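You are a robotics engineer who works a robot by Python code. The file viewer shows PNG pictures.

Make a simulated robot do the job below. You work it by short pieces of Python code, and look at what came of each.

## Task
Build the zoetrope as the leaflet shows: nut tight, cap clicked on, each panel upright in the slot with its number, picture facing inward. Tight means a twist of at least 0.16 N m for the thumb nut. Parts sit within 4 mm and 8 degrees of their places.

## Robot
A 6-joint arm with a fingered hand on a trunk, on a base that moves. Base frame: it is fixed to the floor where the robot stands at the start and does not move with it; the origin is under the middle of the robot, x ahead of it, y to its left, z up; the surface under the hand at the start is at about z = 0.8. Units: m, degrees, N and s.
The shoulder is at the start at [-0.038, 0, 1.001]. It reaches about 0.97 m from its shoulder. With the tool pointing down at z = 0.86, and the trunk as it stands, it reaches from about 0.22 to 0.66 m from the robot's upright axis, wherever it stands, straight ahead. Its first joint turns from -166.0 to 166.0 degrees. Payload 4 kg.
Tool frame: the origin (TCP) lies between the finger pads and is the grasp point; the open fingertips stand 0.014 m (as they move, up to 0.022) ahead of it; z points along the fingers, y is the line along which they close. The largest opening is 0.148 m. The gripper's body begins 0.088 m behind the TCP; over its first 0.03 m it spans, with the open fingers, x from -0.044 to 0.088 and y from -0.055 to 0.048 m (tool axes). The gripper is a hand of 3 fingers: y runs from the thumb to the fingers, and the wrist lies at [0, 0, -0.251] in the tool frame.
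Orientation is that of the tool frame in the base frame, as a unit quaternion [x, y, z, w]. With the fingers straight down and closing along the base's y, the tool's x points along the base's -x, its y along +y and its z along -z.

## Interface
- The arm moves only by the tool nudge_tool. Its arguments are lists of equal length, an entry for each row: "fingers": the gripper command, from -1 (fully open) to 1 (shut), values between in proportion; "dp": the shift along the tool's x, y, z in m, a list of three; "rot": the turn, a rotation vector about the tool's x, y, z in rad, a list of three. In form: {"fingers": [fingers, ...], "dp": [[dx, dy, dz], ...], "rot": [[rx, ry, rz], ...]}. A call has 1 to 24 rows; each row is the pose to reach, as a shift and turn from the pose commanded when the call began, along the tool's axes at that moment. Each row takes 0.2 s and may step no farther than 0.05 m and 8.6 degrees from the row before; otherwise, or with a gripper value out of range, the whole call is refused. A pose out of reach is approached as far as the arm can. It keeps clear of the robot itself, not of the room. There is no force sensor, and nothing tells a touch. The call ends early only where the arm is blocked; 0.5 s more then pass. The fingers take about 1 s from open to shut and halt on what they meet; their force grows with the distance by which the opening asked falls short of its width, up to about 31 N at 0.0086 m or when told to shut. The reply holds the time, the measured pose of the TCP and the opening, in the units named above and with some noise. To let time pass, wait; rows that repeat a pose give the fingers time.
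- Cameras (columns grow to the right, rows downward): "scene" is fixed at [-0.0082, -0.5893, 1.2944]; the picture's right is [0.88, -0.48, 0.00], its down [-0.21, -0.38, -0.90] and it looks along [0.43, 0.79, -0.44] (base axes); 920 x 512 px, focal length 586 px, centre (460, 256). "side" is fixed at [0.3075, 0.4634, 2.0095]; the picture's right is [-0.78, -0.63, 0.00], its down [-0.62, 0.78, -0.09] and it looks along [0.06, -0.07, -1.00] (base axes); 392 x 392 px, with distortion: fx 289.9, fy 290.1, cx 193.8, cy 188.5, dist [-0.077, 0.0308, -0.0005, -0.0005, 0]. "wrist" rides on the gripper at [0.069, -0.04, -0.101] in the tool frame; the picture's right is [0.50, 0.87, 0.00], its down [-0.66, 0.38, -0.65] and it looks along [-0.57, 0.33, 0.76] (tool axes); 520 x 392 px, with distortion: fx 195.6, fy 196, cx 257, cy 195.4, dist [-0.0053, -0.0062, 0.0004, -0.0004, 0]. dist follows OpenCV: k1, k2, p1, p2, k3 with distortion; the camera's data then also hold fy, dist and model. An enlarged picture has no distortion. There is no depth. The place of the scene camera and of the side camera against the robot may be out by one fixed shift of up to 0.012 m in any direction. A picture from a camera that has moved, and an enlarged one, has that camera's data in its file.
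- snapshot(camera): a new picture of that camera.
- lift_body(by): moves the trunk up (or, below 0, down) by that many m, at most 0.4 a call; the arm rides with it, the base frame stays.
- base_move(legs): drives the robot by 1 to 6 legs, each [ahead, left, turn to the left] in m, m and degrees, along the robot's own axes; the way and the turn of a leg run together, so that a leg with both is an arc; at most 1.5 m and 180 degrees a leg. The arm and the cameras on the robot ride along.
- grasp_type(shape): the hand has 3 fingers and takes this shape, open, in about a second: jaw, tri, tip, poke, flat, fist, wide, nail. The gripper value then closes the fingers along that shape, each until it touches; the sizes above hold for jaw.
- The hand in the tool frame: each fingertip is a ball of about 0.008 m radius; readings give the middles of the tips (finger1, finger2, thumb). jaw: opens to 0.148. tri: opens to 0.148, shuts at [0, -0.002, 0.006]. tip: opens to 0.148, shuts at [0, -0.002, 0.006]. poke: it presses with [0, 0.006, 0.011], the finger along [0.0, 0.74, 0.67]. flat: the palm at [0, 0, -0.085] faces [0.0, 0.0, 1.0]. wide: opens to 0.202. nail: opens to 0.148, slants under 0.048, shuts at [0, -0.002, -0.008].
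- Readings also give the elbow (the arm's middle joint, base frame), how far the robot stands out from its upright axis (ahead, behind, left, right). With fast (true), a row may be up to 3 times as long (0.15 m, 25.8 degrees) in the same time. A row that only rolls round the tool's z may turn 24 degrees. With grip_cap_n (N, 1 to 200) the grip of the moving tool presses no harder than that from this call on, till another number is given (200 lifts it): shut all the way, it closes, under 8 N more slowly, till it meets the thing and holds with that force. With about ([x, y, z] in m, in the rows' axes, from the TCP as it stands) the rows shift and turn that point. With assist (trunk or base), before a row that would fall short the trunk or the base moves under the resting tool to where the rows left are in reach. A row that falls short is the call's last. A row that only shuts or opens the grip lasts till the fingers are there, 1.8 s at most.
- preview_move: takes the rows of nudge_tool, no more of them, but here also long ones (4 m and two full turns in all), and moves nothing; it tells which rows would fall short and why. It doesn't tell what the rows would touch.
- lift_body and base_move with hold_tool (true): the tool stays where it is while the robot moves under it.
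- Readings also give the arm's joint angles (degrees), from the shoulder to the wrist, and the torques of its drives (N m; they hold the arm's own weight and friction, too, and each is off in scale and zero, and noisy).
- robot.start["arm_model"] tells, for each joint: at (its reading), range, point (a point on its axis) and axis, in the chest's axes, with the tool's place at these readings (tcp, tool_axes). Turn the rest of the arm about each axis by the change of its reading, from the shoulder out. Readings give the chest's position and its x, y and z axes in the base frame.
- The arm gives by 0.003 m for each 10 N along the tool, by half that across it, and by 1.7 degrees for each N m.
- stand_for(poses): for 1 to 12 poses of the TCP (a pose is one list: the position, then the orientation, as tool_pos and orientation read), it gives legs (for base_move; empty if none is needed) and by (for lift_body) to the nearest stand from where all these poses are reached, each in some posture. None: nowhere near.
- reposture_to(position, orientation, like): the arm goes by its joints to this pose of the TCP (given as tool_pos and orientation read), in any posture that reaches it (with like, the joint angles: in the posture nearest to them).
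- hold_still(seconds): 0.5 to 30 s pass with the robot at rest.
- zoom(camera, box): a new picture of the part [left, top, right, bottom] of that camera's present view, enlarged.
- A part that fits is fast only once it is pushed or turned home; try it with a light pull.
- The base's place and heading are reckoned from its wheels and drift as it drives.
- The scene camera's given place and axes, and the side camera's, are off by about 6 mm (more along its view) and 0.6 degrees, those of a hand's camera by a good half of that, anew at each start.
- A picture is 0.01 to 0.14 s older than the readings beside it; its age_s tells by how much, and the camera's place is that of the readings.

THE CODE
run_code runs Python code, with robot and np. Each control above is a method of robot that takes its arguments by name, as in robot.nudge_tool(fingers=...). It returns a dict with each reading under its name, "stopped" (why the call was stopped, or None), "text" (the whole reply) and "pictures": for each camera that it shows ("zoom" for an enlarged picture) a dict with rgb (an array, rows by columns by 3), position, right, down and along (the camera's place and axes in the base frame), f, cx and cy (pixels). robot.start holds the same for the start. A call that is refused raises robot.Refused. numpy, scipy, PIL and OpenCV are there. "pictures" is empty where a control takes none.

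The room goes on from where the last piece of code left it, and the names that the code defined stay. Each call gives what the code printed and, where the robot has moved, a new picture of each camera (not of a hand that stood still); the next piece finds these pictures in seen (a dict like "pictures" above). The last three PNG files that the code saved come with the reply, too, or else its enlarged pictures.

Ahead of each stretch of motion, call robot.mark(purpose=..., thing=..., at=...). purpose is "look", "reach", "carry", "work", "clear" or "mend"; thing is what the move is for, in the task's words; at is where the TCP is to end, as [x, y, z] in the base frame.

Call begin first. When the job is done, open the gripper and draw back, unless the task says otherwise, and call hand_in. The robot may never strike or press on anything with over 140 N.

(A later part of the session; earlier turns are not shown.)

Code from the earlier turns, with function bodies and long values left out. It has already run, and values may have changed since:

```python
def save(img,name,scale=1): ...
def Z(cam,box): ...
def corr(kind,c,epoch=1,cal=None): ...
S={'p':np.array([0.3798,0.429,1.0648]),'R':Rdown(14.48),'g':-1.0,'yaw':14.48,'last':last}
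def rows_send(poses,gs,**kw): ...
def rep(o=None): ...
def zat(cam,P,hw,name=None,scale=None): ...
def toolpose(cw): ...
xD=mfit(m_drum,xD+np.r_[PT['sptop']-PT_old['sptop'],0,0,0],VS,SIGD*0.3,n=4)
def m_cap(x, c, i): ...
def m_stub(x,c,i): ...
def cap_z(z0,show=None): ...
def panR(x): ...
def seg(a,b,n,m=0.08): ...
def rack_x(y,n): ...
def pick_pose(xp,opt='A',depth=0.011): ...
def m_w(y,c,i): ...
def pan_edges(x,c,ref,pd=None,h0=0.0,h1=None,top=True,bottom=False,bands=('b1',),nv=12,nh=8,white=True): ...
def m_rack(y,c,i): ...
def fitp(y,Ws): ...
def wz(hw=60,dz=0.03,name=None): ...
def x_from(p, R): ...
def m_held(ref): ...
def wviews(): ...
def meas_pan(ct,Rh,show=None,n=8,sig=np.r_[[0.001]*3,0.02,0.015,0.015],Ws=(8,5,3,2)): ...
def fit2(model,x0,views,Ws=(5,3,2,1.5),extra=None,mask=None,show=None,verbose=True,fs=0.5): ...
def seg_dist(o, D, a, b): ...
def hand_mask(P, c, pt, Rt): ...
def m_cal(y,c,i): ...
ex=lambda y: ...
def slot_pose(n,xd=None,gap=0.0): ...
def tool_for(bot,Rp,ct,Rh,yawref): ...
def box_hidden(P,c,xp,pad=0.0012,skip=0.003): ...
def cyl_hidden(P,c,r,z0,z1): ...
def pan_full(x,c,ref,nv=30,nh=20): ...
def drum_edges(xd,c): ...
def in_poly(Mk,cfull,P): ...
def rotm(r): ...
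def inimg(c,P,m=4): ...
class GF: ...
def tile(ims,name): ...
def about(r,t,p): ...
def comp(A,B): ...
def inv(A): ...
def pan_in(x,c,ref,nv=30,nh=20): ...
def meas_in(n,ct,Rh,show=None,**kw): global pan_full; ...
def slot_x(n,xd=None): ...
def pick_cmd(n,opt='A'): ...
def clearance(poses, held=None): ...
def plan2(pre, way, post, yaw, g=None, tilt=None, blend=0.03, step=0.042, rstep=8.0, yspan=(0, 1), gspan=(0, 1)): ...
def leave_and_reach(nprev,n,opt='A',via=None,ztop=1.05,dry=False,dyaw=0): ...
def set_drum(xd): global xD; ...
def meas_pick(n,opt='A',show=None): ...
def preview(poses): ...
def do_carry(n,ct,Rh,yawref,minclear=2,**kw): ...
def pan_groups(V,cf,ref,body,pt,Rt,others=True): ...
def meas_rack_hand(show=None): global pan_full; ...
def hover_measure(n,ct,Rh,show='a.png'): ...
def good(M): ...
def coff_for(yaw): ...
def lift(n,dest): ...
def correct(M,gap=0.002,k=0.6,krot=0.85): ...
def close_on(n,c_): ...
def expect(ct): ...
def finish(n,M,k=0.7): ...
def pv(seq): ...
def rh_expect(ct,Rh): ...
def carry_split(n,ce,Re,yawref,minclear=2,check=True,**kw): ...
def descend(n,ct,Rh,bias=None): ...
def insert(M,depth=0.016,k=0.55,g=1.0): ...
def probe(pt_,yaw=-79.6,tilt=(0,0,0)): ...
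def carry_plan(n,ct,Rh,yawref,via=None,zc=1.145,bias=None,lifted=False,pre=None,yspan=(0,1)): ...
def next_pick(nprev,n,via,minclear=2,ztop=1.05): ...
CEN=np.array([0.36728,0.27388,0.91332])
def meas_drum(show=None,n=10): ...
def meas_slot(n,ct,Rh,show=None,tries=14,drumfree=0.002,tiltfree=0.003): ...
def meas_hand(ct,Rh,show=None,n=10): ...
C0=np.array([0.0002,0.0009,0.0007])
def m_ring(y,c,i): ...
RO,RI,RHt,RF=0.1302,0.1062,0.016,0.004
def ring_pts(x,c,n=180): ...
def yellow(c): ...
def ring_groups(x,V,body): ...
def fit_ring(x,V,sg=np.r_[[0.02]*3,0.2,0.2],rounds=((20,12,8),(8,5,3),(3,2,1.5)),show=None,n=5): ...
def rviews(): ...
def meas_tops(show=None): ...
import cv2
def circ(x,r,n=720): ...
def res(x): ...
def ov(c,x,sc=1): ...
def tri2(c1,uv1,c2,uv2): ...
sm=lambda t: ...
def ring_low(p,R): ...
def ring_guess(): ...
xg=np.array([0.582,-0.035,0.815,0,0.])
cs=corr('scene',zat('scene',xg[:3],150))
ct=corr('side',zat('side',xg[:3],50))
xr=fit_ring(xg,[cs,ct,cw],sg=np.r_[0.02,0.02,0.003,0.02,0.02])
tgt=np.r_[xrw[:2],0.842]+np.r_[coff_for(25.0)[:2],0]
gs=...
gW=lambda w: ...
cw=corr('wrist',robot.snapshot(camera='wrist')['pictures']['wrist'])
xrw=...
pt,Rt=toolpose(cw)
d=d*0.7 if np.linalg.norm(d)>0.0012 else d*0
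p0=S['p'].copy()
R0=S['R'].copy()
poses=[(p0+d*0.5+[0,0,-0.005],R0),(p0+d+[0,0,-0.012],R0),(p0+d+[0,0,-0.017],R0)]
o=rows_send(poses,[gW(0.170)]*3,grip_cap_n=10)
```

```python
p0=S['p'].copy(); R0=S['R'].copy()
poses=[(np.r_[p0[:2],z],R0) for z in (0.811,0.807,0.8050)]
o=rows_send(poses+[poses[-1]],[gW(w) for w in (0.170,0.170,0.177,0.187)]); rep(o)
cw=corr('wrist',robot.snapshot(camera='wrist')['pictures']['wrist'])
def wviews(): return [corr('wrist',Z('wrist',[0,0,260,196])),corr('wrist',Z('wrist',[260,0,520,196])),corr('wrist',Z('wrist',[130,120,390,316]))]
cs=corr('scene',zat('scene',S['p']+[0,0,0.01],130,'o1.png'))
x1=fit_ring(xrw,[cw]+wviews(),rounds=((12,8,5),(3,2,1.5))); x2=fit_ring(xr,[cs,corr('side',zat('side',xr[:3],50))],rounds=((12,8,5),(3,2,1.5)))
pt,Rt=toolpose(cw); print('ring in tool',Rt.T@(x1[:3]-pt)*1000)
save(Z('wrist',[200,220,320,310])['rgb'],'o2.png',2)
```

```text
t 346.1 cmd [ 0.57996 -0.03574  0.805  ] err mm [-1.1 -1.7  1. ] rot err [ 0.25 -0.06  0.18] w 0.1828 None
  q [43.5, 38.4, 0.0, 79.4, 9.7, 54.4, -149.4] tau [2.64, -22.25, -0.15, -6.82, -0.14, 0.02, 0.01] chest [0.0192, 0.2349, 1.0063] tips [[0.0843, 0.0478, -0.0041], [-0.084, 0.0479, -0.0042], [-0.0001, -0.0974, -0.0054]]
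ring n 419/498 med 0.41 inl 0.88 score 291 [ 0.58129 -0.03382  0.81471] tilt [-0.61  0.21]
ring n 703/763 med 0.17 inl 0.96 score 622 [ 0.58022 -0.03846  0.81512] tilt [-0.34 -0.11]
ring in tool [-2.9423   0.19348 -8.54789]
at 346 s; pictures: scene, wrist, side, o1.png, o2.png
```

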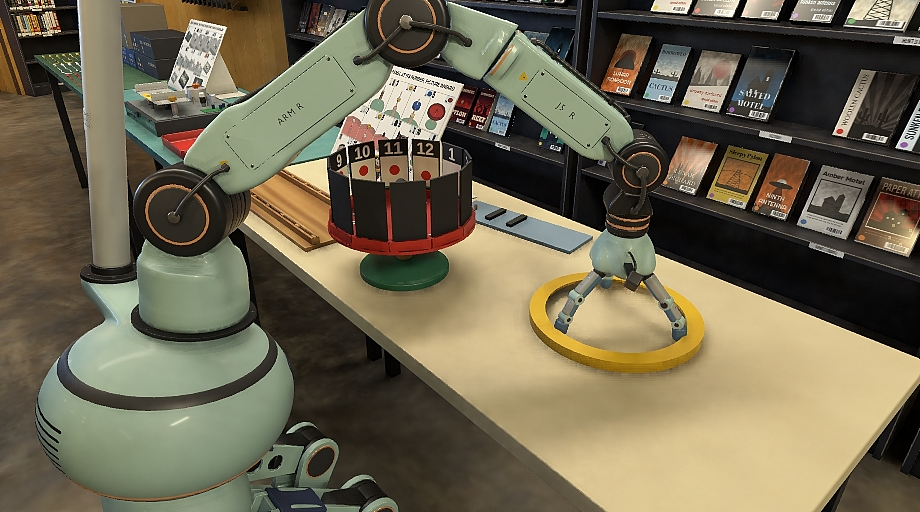

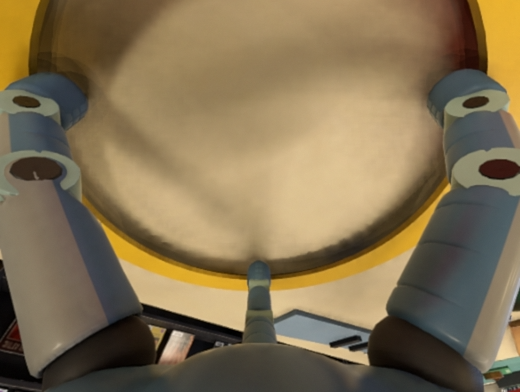

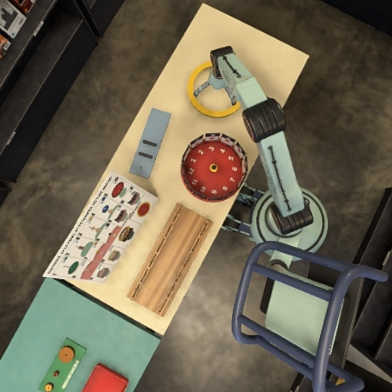

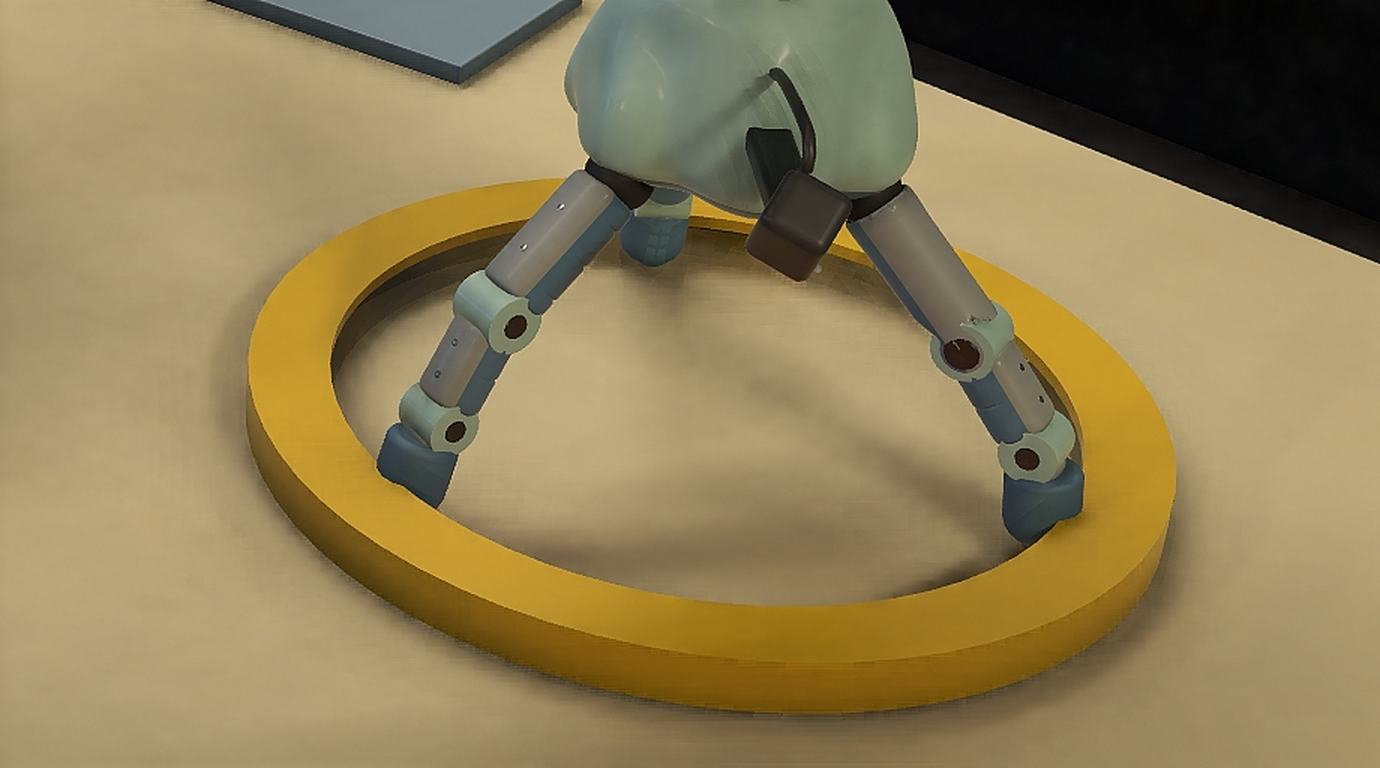

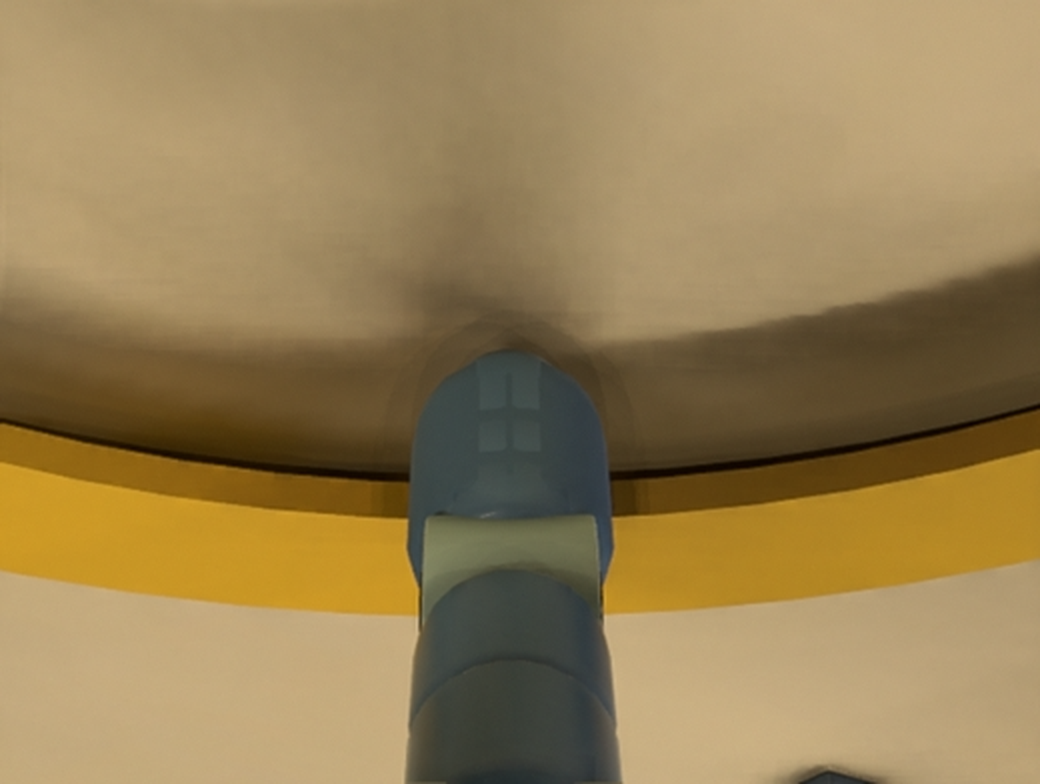

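```python
robot.mark(purpose='carry',thing='yellow ring',at=[float(CEN[0]),float(CEN[1]),1.002])
p0=S['p'].copy(); R0=S['R'].copy(); gH=S['g']
o=rows_send([(p0+[0,0,h],R0) for h in (0.004,0.011,0.020,0.030)],[gH]*4); rep(o)
cw=corr('wrist',robot.snapshot(camera='wrist')['pictures']['wrist'])
cs=corr('scene',zat('scene',S['p']+[0,0,0.0],130,'o1.png'))
x2=fit_ring(x2+[0,0,0.03,0,0],[cs,corr('side',zat('side',S['p'],50))],rounds=((12,8,5),(3,2,1.5)))
x1=fit_ring(x1+[0,0,0.03,0,0],[cw]+wviews(),rounds=((12,8,5),(3,2,1.5)))
pt,Rt=toolpose(cw); print('ring in tool',Rt.T@(x1[:3]-pt)*1000,Rt.T@(x2[:3]-pt)*1000)
```

```text
t 347.5 cmd [ 0.57996 -0.03574  0.835  ] err mm [-0.8  0.1 -0.5] rot err [ 0.   -0.    0.18] w 0.2023 None
  q [43.8, 36.0, 0.0, 78.6, 9.3, 57.5, -149.0] tau [2.96, -22.11, 0.1, -6.61, 0.02, 0.0, -0.06] chest [0.0192, 0.2349, 1.0063] tips [[0.0997, 0.06, -0.0159], [-0.0996, 0.0591, -0.0162], [0.0, -0.1093, -0.0133]]
ring n 146/476 med 0.43 inl 0.73 score 93 [ 0.57141 -0.04768  0.84883] tilt [-3.16 -1.91]
ring n 56/151 med 0.38 inl 0.66 score 33 [ 0.56242 -0.03719  0.84265] tilt [ 0.51 -7.61]
ring in tool [16.32851  4.62755 -8.56048] [ 12.65075  -8.70358 -14.70986]
at 350 s; pictures: scene, wrist, side, o1.png
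```

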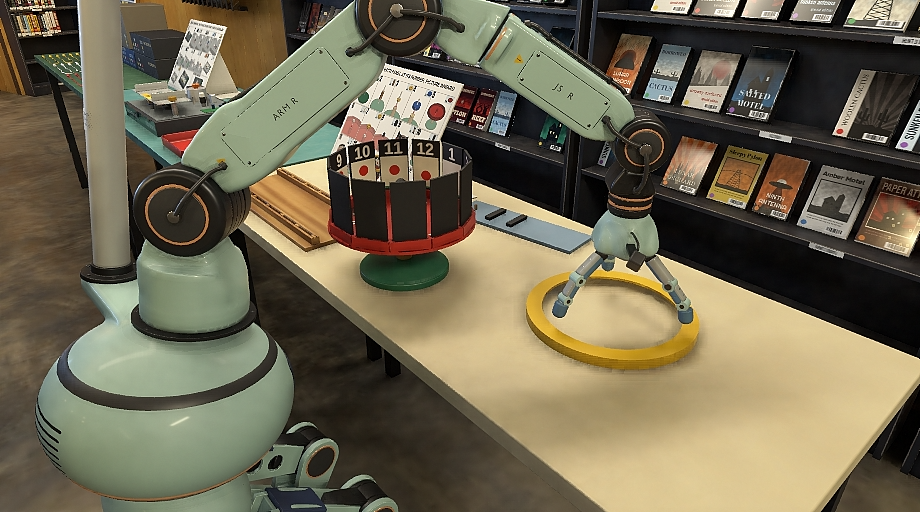

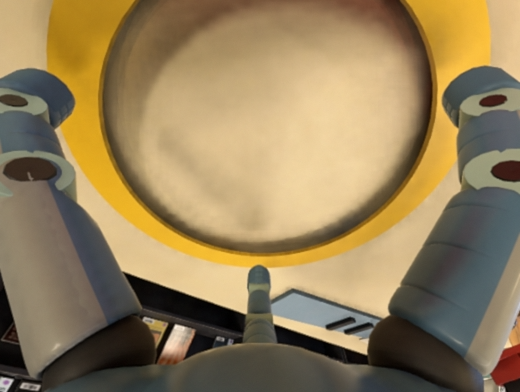

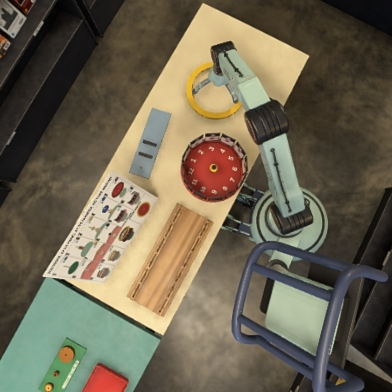

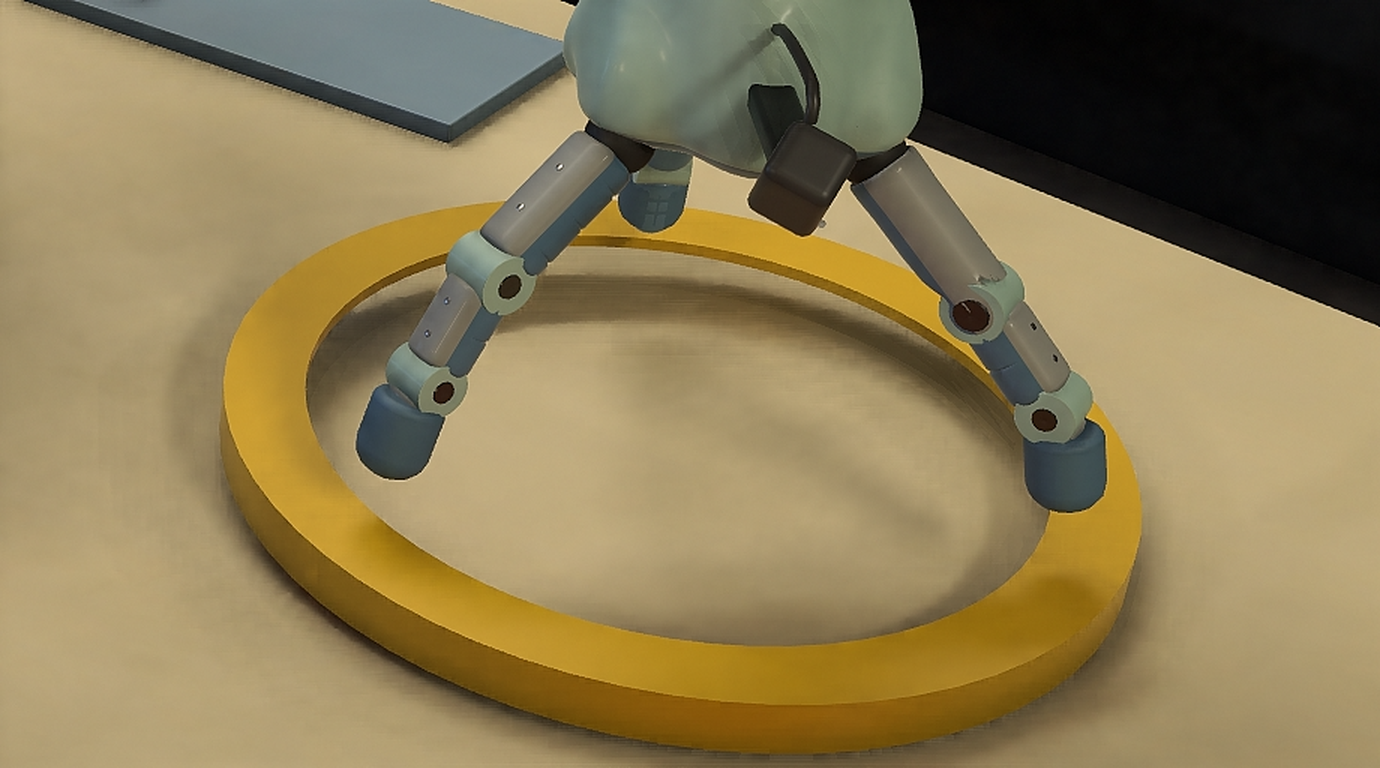

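```python
o=robot.snapshot(camera='scene'); print(o['text'])
cs=corr('scene',zat('scene',S['p']+[0,0,-0.01],130)); ct=corr('side',zat('side',S['p'],50)); cw=corr('wrist',robot.snapshot(camera='wrist')['pictures']['wrist'])
x2=fit_ring(np.array([0.575,-0.03,0.815,0,0.]),[cs,ct]); x1=fit_ring(x2,[cw]+wviews())
save(ov(cs,x2),'o1.png',1.4)
print(S['last']['text'])
```

```text
taken
ring n 769/815 med 0.14 inl 0.97 score 700 [ 0.58032 -0.02912  0.81469] tilt [-0.17  0.03]
ring n 790/810 med 0.25 inl 0.81 score 563 [ 0.57951 -0.02679  0.81424] tilt [-0.33 -0.1 ]
t: 347.5
tool_pos: [0.5792, -0.0356, 0.8345]
orientation: [-0.218, 0.976, 0.0, 0.0]
width: 0.2023
shape: wide
fingertips: [[0.0997, 0.06, -0.0159], [-0.0996, 0.0591, -0.0162], [0.0, -0.1093, -0.0133]]
joint angles: [43.8, 36.0, 0.0, 78.6, 9.3, 57.5, -149.0]
joint torques: [2.96, -22.11, 0.1, -6.61, 0.02, 0.0, -0.06]
elbow: [0.3157, 0.1319, 1.24]
joints allow a turn about the tool's z of: [320.0, -20.0]
trunk travel left (down, up): [-0.15, 0.167]
robot x, y, heading: [0.0857, 0.2495, 14.4]
stands out: [0.507, 0.316, 0.336, 0.522]
chest position: [0.0192, 0.2349, 1.0063]
chest axes: [[0.9494, 0.2453, -0.1961], [-0.2502, 0.9682, 0.0], [0.1899, 0.049, 0.9806]]
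at 350 s; pictures: o1.png
```

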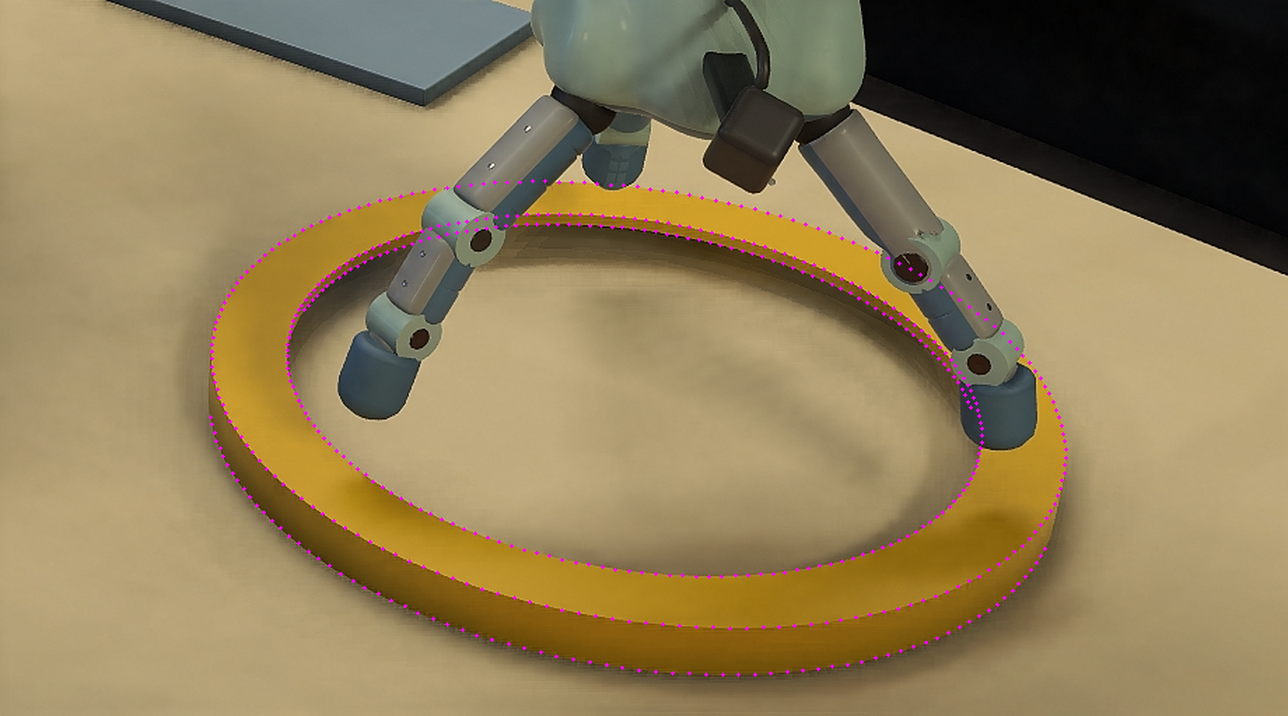

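```python
cw=corr('wrist',robot.snapshot(camera='wrist')['pictures']['wrist']); pt,Rt=toolpose(cw)
# static cameras: ring centred on the tips at (0.5802,-0.0385) when the measured TCP was (0.5789,-0.0374)
want=x2[:2]+np.array([-0.0013,0.0011]); cmd=want+np.array([0.0008,0.0008]); print(want,cmd,'wrist-based',S['p'][:2]+(x1[:2]-pt[:2]))
robot.mark(purpose='mend',thing='yellow ring',at=[float(cmd[0]),float(cmd[1]),0.802])
R0=S['R'].copy()
rows=[(0.831,0.168),(0.820,0.168),(0.811,0.168),(0.8065,0.168),(0.8035,0.174),(0.802,0.178)]
o=rows_send([(np.r_[cmd,z],R0) for z,w in rows],[gW(w) for z,w in rows],grip_cap_n=3); rep(o)
def tr(o): return [(round(float(np.hypot(t[0],t[1]))*1000,1),round(t[2]*1000,1)) for t in o['fingertips']]
print(tr(o))
cs=corr('scene',zat('scene',S['p']+[0,0,0.01],130,'o1.png'))
x2=fit_ring(x2,[cs,corr('side',zat('side',S['p'],50))],rounds=((12,8,5),(3,2,1.5)))
```

```text
[ 0.57902 -0.02802] [ 0.57982 -0.02722] wrist-based [ 0.58033 -0.02819]
t 351.3 cmd [ 0.57982 -0.02722  0.802  ] err mm [-1.2 -0.5  0.5] rot err [ 0.   -0.    0.18] w 0.1789 None
  q [42.6, 37.9, 0.0, 80.7, 9.6, 53.4, -148.6] tau [1.97, -20.66, 0.15, -5.83, -0.14, 0.03, 0.0] chest [0.0191, 0.2349, 1.0063] tips [[0.084, 0.0485, -0.0043], [-0.0838, 0.0491, -0.0039], [-0.0002, -0.0971, -0.0039]]
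[(97.0, -4.3), (97.1, -3.9), (97.1, -3.9)]
ring n 715/766 med 0.16 inl 0.97 score 637 [ 0.58038 -0.02912  0.81436] tilt [-0.02  0.01]
at 351 s; pictures: scene, wrist, side, o1.png
```

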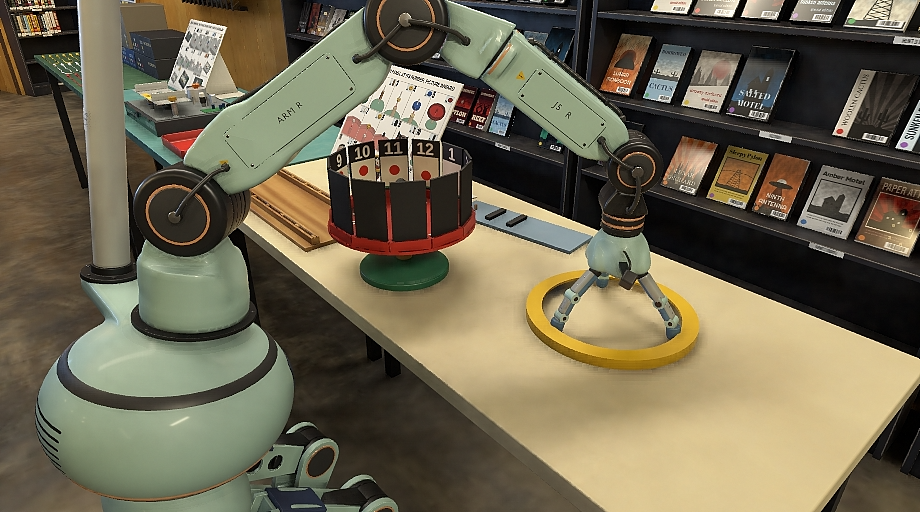

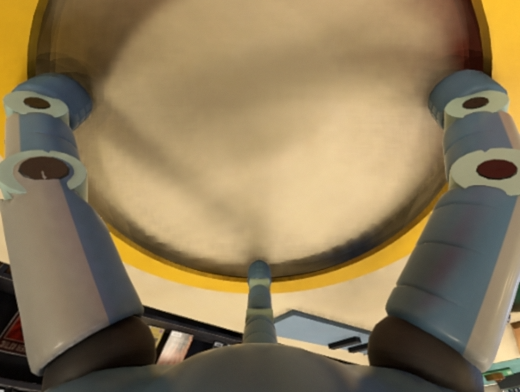

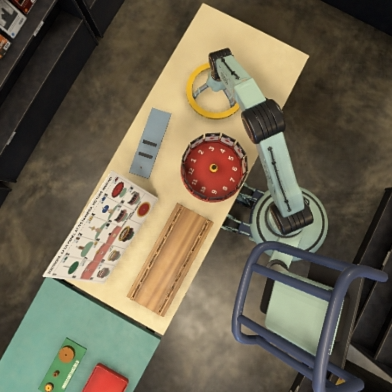

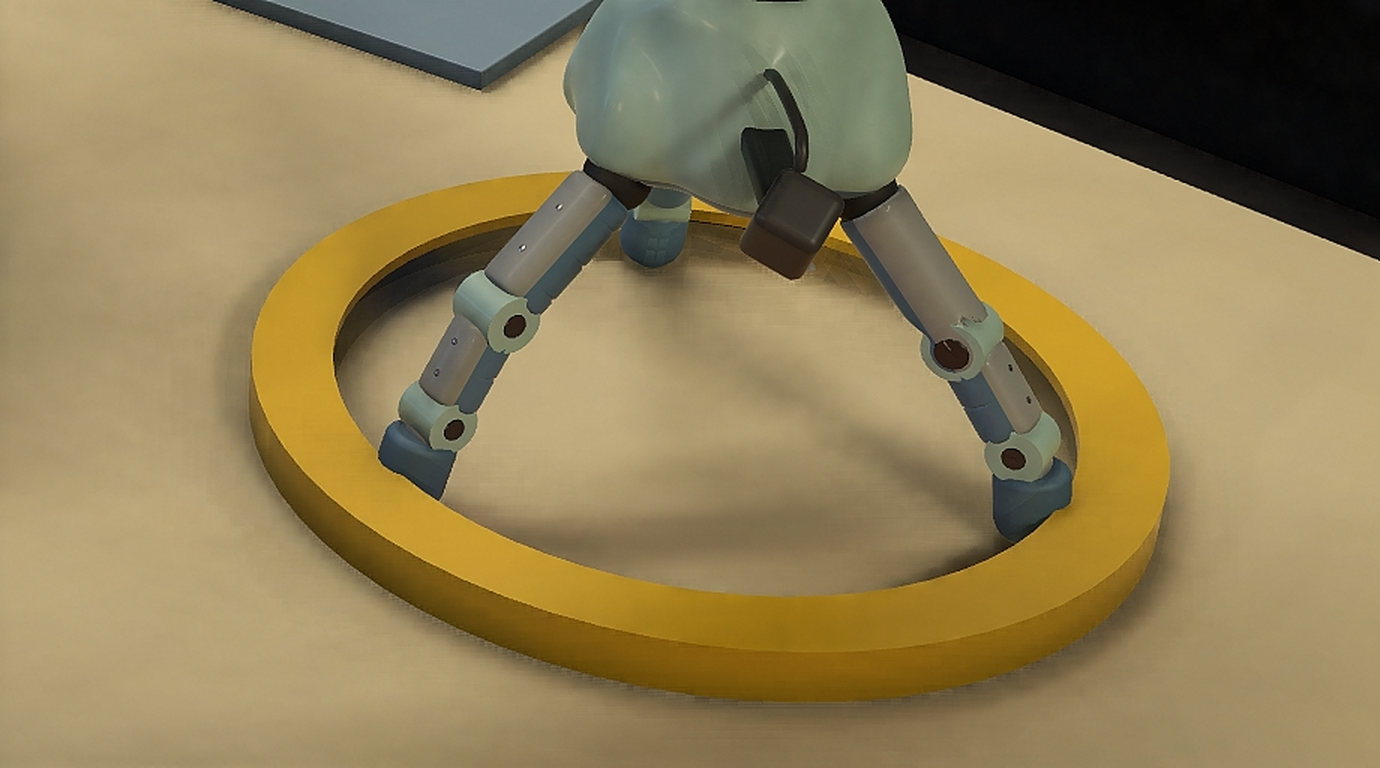

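```python
p0=S['p'].copy(); gH=gW(0.182)
robot.mark(purpose='carry',thing='yellow ring',at=[float(CEN[0]),float(CEN[1]),0.999])
o=rows_send([(p0,R0)],[gH]); print(o['t'],o['width'],tr(o))
o=rows_send([(p0+[0,0,0.003],R0),(p0+[0,0,0.008],R0)],[gH]*2); print(o['t'],o['width'],tr(o))
WATCH=[(o,corr('scene',Z('scene',[500,240,730,380])))]
for i in range(4):
    o=robot.hold_still(seconds=0.6); WATCH.append((o,corr('scene',Z('scene',[500,240,730,380])))); print(o['t'],o['width'],tr(o),o['tool_pos'])
S['last']=o
for o,c_ in WATCH: xx=fit_ring(x2+[0,0,0.005,0,0],[c_],sg=np.r_[0.002,0.002,0.02,0.2,0.2],rounds=((20,12,8),(8,5,3),(3,2,1.5)))
save(WATCH[-1][1]['rgb'],'o1.png',1.4)
```

```text
351.8 0.1821 [(98.7, -3.3), (98.3, -5.4), (98.6, -4.8)]
352.7 0.1811 [(98.5, -4.8), (98.3, -5.4), (97.8, -3.8)]
353.3 0.1818 [(98.5, -4.8), (98.3, -5.4), (98.0, -4.8)] [0.5789, -0.0269, 0.8092]
353.9 0.1817 [(97.4, -5.2), (98.3, -4.1), (98.8, -5.1)] [0.579, -0.0269, 0.8098]
354.5 0.1809 [(98.4, -5.0), (97.9, -5.2), (97.7, -5.1)] [0.579, -0.0269, 0.8097]
355.1 0.1811 [(98.4, -5.0), (97.9, -5.2), (97.7, -5.1)] [0.579, -0.0269, 0.8097]
ring n 409/433 med 0.10 inl 0.98 score 383 [ 0.57893 -0.02873  0.82251] tilt [0.17 0.26]
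ring n 411/431 med 0.11 inl 0.98 score 386 [ 0.57893 -0.029    0.82244] tilt [0.23 0.04]
ring n 409/431 med 0.10 inl 0.98 score 383 [ 0.57901 -0.0295   0.8231 ] tilt [0.02 0.12]
ring n 411/433 med 0.10 inl 0.98 score 385 [ 0.57883 -0.02924  0.8231 ] tilt [0.24 0.07]
ring n 408/432 med 0.10 inl 0.99 score 385 [ 0.5789  -0.02895  0.82309] tilt [0.31 0.14]
at 355 s; pictures: scene, wrist, side, o1.png
```

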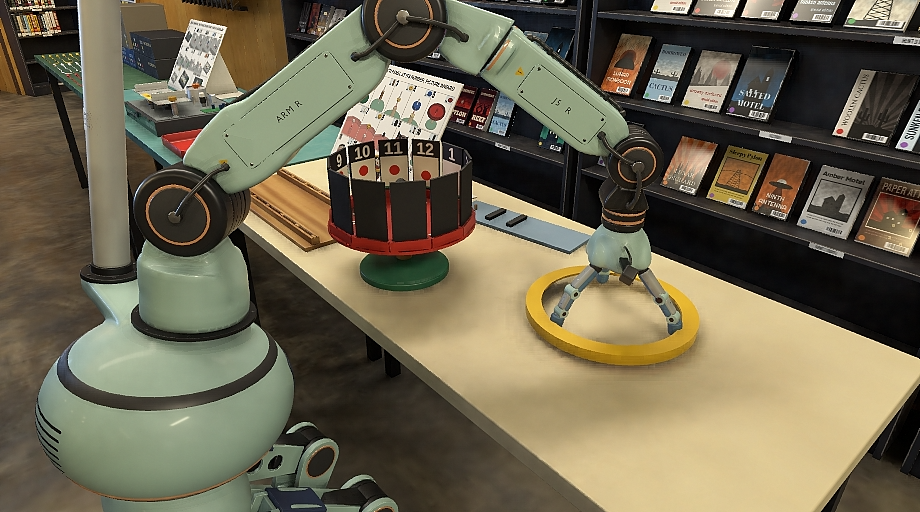

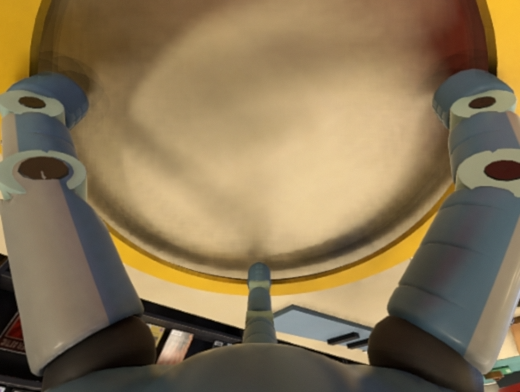

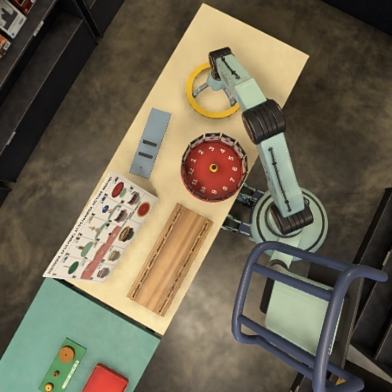

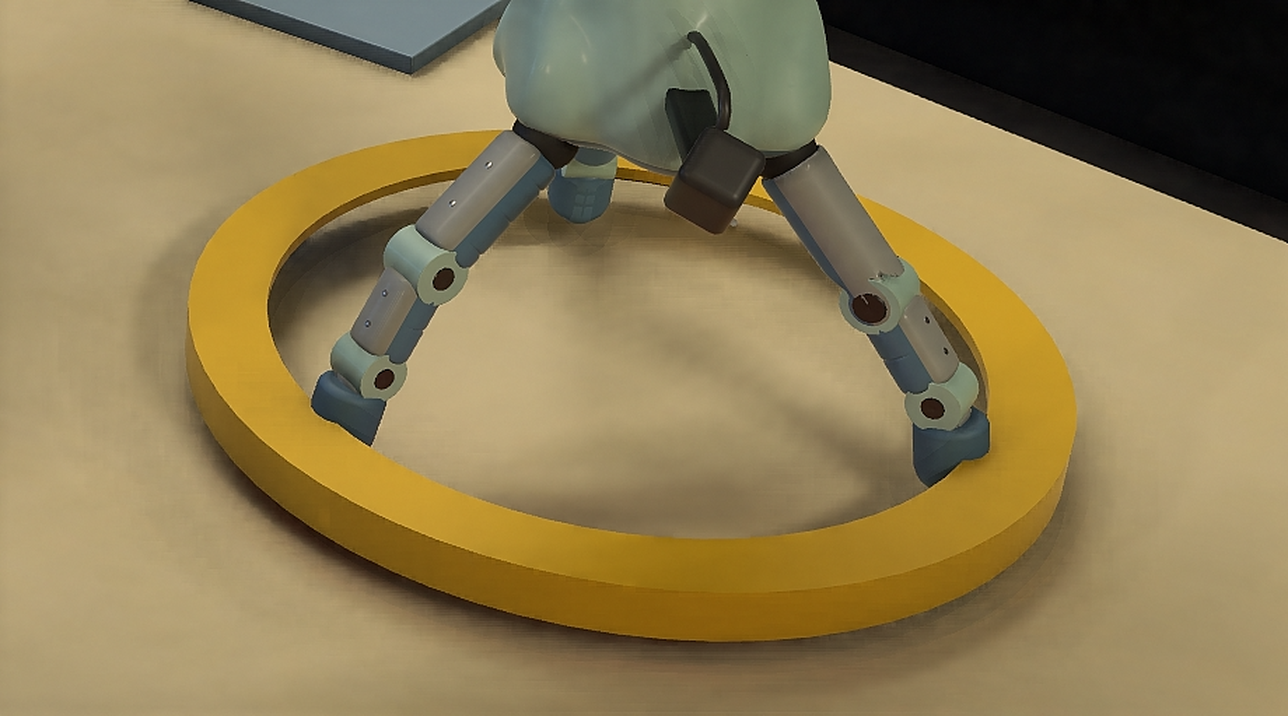

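```python
def shift_of(A,B,box):
    l,t,r,b=box; a=cv2.cvtColor(A,cv2.COLOR_RGB2GRAY).astype(np.float32); b_=cv2.cvtColor(B,cv2.COLOR_RGB2GRAY).astype(np.float32)
    W=np.array([[1,0,l],[0,1,t]],np.float32)
    cc,W=cv2.findTransformECC(a[t:b,l:r],b_,W,cv2.MOTION_TRANSLATION,(3,100,1e-6),None,3); return np.array([W[0,2]-l,W[1,2]-t])
boxes={'palm':(470,90,530,150),'thumb mid':(602,203,642,238),'thumb dist':(650,276,682,306),'f1 mid':(300,184,332,214),'f1 dist':(260,256,290,286)}
for o,c_ in WATCH[1:]:
    sh={k:shift_of(WATCH[0][1]['rgb'],c_['rgb'],b_) for k,b_ in boxes.items()}
    print(o['t'],{k:(v-sh['palm']).round(2).tolist() for k,v in sh.items() if k!='palm'})
print('px per mm',WATCH[0][1]['f']/0.93/1000)
print(xD,CEN,C0)
```

```text
353.3 {'thumb mid': [1.2300000190734863, -0.41999998688697815], 'thumb dist': [1.5, -0.5099999904632568], 'f1 mid': [1.2799999713897705, 1.4600000381469727], 'f1 dist': [0.949999988079071, 1.4199999570846558]}
353.9 {'thumb mid': [1.3300000429153442, -0.6600000262260437], 'thumb dist': [2.0399999618530273, -0.7799999713897705], 'f1 mid': [1.1799999475479126, 0.8100000023841858], 'f1 dist': [1.409999966621399, 1.2799999713897705]}
354.5 {'thumb mid': [0.20999999344348907, 0.07999999821186066], 'thumb dist': [0.6100000143051147, -0.009999999776482582], 'f1 mid': [1.600000023841858, 1.7699999809265137], 'f1 dist': [1.2799999713897705, 1.8600000143051147]}
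355.1 {'thumb mid': [0.009999999776482582, 0.1599999964237213], 'thumb dist': [0.1899999976158142, 0.25], 'f1 mid': [0.6800000071525574, 0.8999999761581421], 'f1 dist': [0.4099999964237213, 0.9599999785423279]}
px per mm 2.3062365591397853
[0.36727 0.27389 0.91332 0.00159 0.00036 0.20525] [0.36728 0.27388 0.91332] [0.0002 0.0009 0.0007]
at 355 s; pictures: none, as the robot has not moved
```

```python
xd=meas_drum(); TOPS=meas_tops()
TP=np.array([TOPS[k][:3] for k in sorted(TOPS)]); print('tops centre',TP.mean(0),'r',np.hypot(*(TP[:,:2]-TP[:,:2].mean(0)).T).round(4),'z',TP[:,2].round(4))
hov=np.r_[TP[:,:2].mean(0)+np.array([0.0003,0.0008]),1.017]
p0=S['p'].copy(); u=np.r_[(hov-p0)[:2],0]; u/=np.linalg.norm(u)
poses,gs=plan2([p0+[0,0,0.010],p0+[0,0,0.030]],[np.r_[(p0+u*0.035)[:2],1.045],np.r_[hov[:2],1.045]],[hov+[0,0,0.008],hov],25.0,g=gH,blend=[0.075,0.04],step=0.036)
for (p,R) in poses:
    d=np.linalg.norm((p-CEN)[:2]); print(p.round(4),'gap to drum',round(d-0.13-RO,3),'ring bottom over tops',round(p[2]+0.0133-0.016-1.0075,3))
print(len(poses),preview(poses)); posesC,gsC=poses,gs
```

```text
drum n 179/210 med 0.28 inl 0.93 score 140 [0.36727 0.27389 0.91332] tilt [0.09 0.01] az 11.77
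1 n 66/67 med 0.19 inl 0.95 score 56 top off (in,along,up) mm [-0.1 -0.3  0.1] lean [ 0.1 -0.1]
2 n 48/51 med 0.40 inl 0.77 score 32 top off (in,along,up) mm [-0.  -0.6  0.6] lean [ 0.3 -0. ]
3 n 51/62 med 0.21 inl 0.94 score 43 top off (in,along,up) mm [ 0.7 -0.1 -0.4] lean [0.1 0.4]
4 n 73/74 med 0.17 inl 0.89 score 58 top off (in,along,up) mm [ 1.2 -0.1  0.2] lean [0.  0.7]
5 n 59/70 med 0.27 inl 0.93 score 46 top off (in,along,up) mm [ 0.9 -0.4  0.3] lean [0.  0.5]
6 n 63/71 med 0.28 inl 0.94 score 51 top off (in,along,up) mm [0.5 0.2 0.3] lean [0.  0.3]
7 n 69/74 med 0.26 inl 0.84 score 52 top off (in,along,up) mm [-0.1  0.9  0.3] lean [-0.3 -0.1]
8 n 47/51 med 0.25 inl 1.00 score 38 top off (in,along,up) mm [-0.5  1.5 -0.4] lean [-0.7 -0.3]
9 n 60/61 med 0.19 inl 0.97 score 51 top off (in,along,up) mm [-1.   0.5 -0.1] lean [-0.2 -0.6]
10 n 82/86 med 0.25 inl 0.90 score 66 top off (in,along,up) mm [-1.1 -0.5 -0.3] lean [ 0.1 -0.6]
11 n 85/96 med 0.33 inl 0.94 score 66 top off (in,along,up) mm [-0.5 -0.6 -0.2] lean [ 0.3 -0.3]
12 n 89/91 med 0.37 inl 0.76 score 58 top off (in,along,up) mm [2.6 0.9 0.7] lean [-0.3  1.4]
tops centre [0.3671  0.2743  1.00721] r [0.1154 0.1156 0.115  0.1146 0.1147 0.1149 0.1153 0.1153 0.1156 0.1157 0.1153 0.1124] z [1.0073 1.0077 1.0066 1.0071 1.0072 1.0073 1.0074 1.0068 1.0071 1.007  1.0071 1.0079]
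[ 0.5798 -0.0272  0.82  ] gap to drum 0.108 ring bottom over tops -0.19
[ 0.5798 -0.0272  0.84  ] gap to drum 0.108 ring bottom over tops -0.17
[ 0.5764 -0.0224  0.8748] gap to drum 0.102 ring bottom over tops -0.135
[ 0.573  -0.0175  0.9095] gap to drum 0.096 ring bottom over tops -0.101
[ 0.5696 -0.0126  0.9443] gap to drum 0.091 ring bottom over tops -0.066
[ 0.566  -0.0075  0.979 ] gap to drum 0.084 ring bottom over tops -0.031
[0.5583 0.0034 1.0114] gap to drum 0.071 ring bottom over tops 0.001
[0.5435 0.0245 1.0349] gap to drum 0.045 ring bottom over tops 0.025
[0.5241 0.0522 1.0444] gap to drum 0.011 ring bottom over tops 0.034
[0.5038 0.081  1.045 ] gap to drum -0.024 ring bottom over tops 0.035
[0.4835 0.1099 1.045 ] gap to drum -0.059 ring bottom over tops 0.035
[0.4632 0.1387 1.045 ] gap to drum -0.094 ring bottom over tops 0.035
[0.4429 0.1676 1.045 ] gap to drum -0.13 ring bottom over tops 0.035
[0.4227 0.1965 1.045 ] gap to drum -0.165 ring bottom over tops 0.035
[0.4024 0.2253 1.045 ] gap to drum -0.2 ring bottom over tops 0.035
[0.3821 0.2542 1.0442] gap to drum -0.236 ring bottom over tops 0.034
[0.3674 0.2751 1.025 ] gap to drum -0.259 ring bottom over tops 0.015
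[0.3674 0.2751 1.017 ] gap to drum -0.259 ring bottom over tops 0.007
18 every row is in reach
fingertips at the last pose, as now bent (base frame): [[0.269, 0.282, 1.022], [0.423, 0.355, 1.022], [0.408, 0.185, 1.022]]
at 355 s; pictures: scene, wrist, side, 1326_zoom.png, 1328_zoom.png, 1330_zoom.png
```

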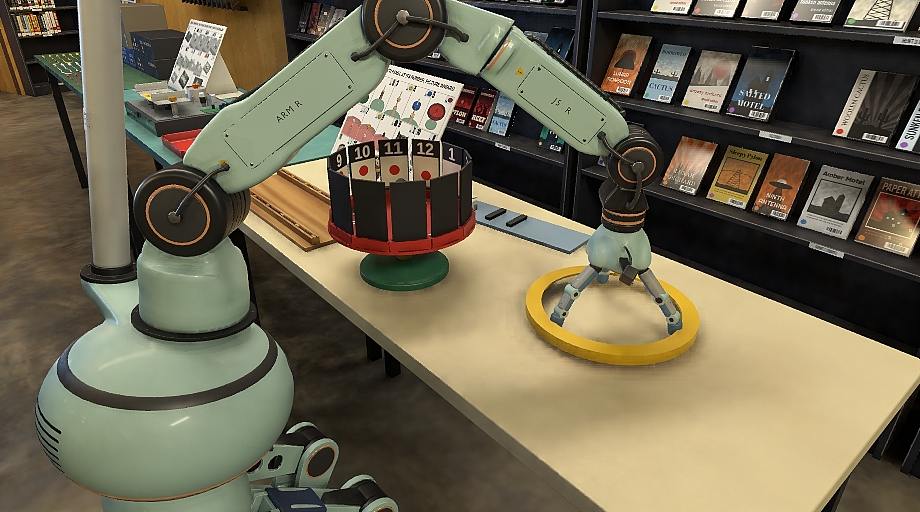

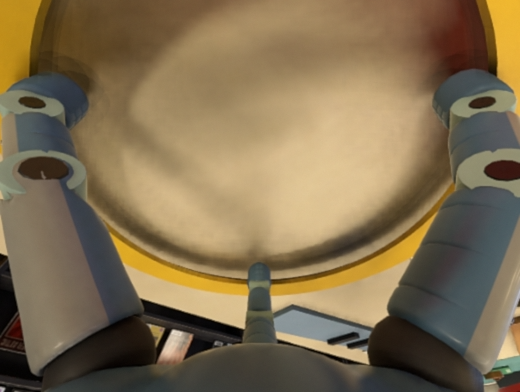

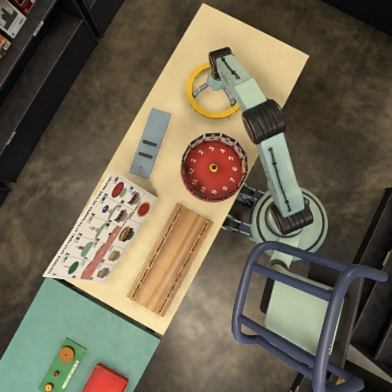

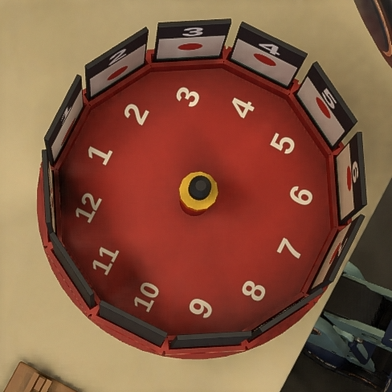

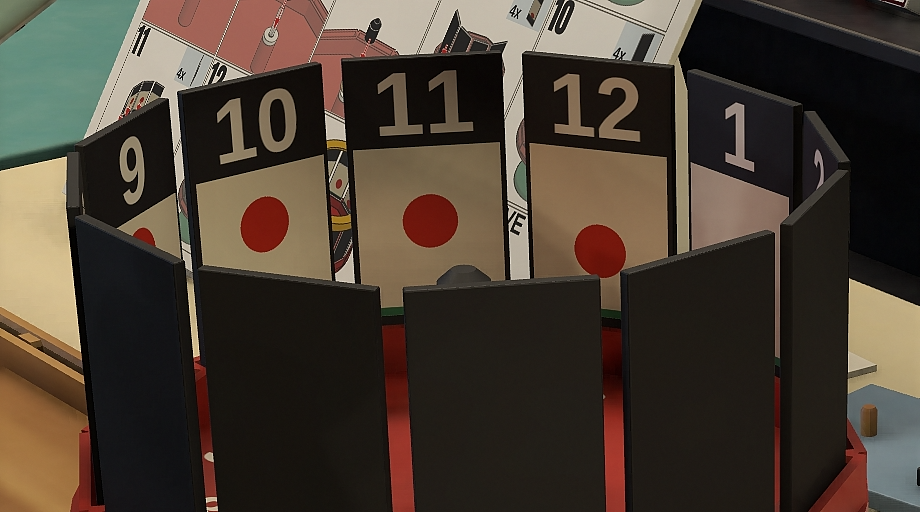

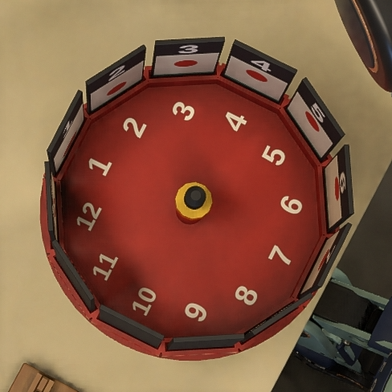

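```python
o=rows_send(posesC,gsC); rep(o); print(tr(o))
cs=corr('scene',zat('scene',np.array([0.3677,0.2742,1.0]),100)); ct=corr('side',zat('side',np.array([0.3677,0.2742,1.0]),46))
xq=fit_ring(np.r_[np.array(o['tool_pos'])+[0,0,0.0133],0,0],[cs,ct],rounds=((12,8,5),(3,2,1.5)))
print('ring - tops centre mm',((xq[:3]-TP.mean(0))*1000).round(1),'ring - TCP',((xq[:3]-np.array(o['tool_pos']))*1000).round(1))
save(ov(cs,xq),'o1.png',1.4); save(ov(ct,xq),'o2.png',2)
```

```text
t 359.2 cmd [0.3674 0.2751 1.017 ] err mm [-1.6 -2.2  0.7] rot err [ 0.   -0.    0.18] w 0.1825 None
  q [10.8, -18.5, 0.0, 121.9, 2.3, 65.4, -112.3] tau [0.32, -6.78, -0.2, -7.79, 0.0, 0.04, -0.07] chest [0.0191, 0.2349, 1.0063] tips [[0.0859, 0.0487, -0.0046], [-0.0846, 0.0492, -0.0052], [0.0006, -0.0988, -0.0047]]
[(98.7, -4.6), (97.9, -5.2), (98.8, -4.7)]
ring n 697/757 med 0.29 inl 0.84 score 513 [0.36645 0.27415 1.03004] tilt [0.   0.11]
ring - tops centre mm [-0.6 -0.1 22.8] ring - TCP [ 0.7  1.2 12.3]
at 359 s; pictures: scene, wrist, side, o1.png, o2.png
```

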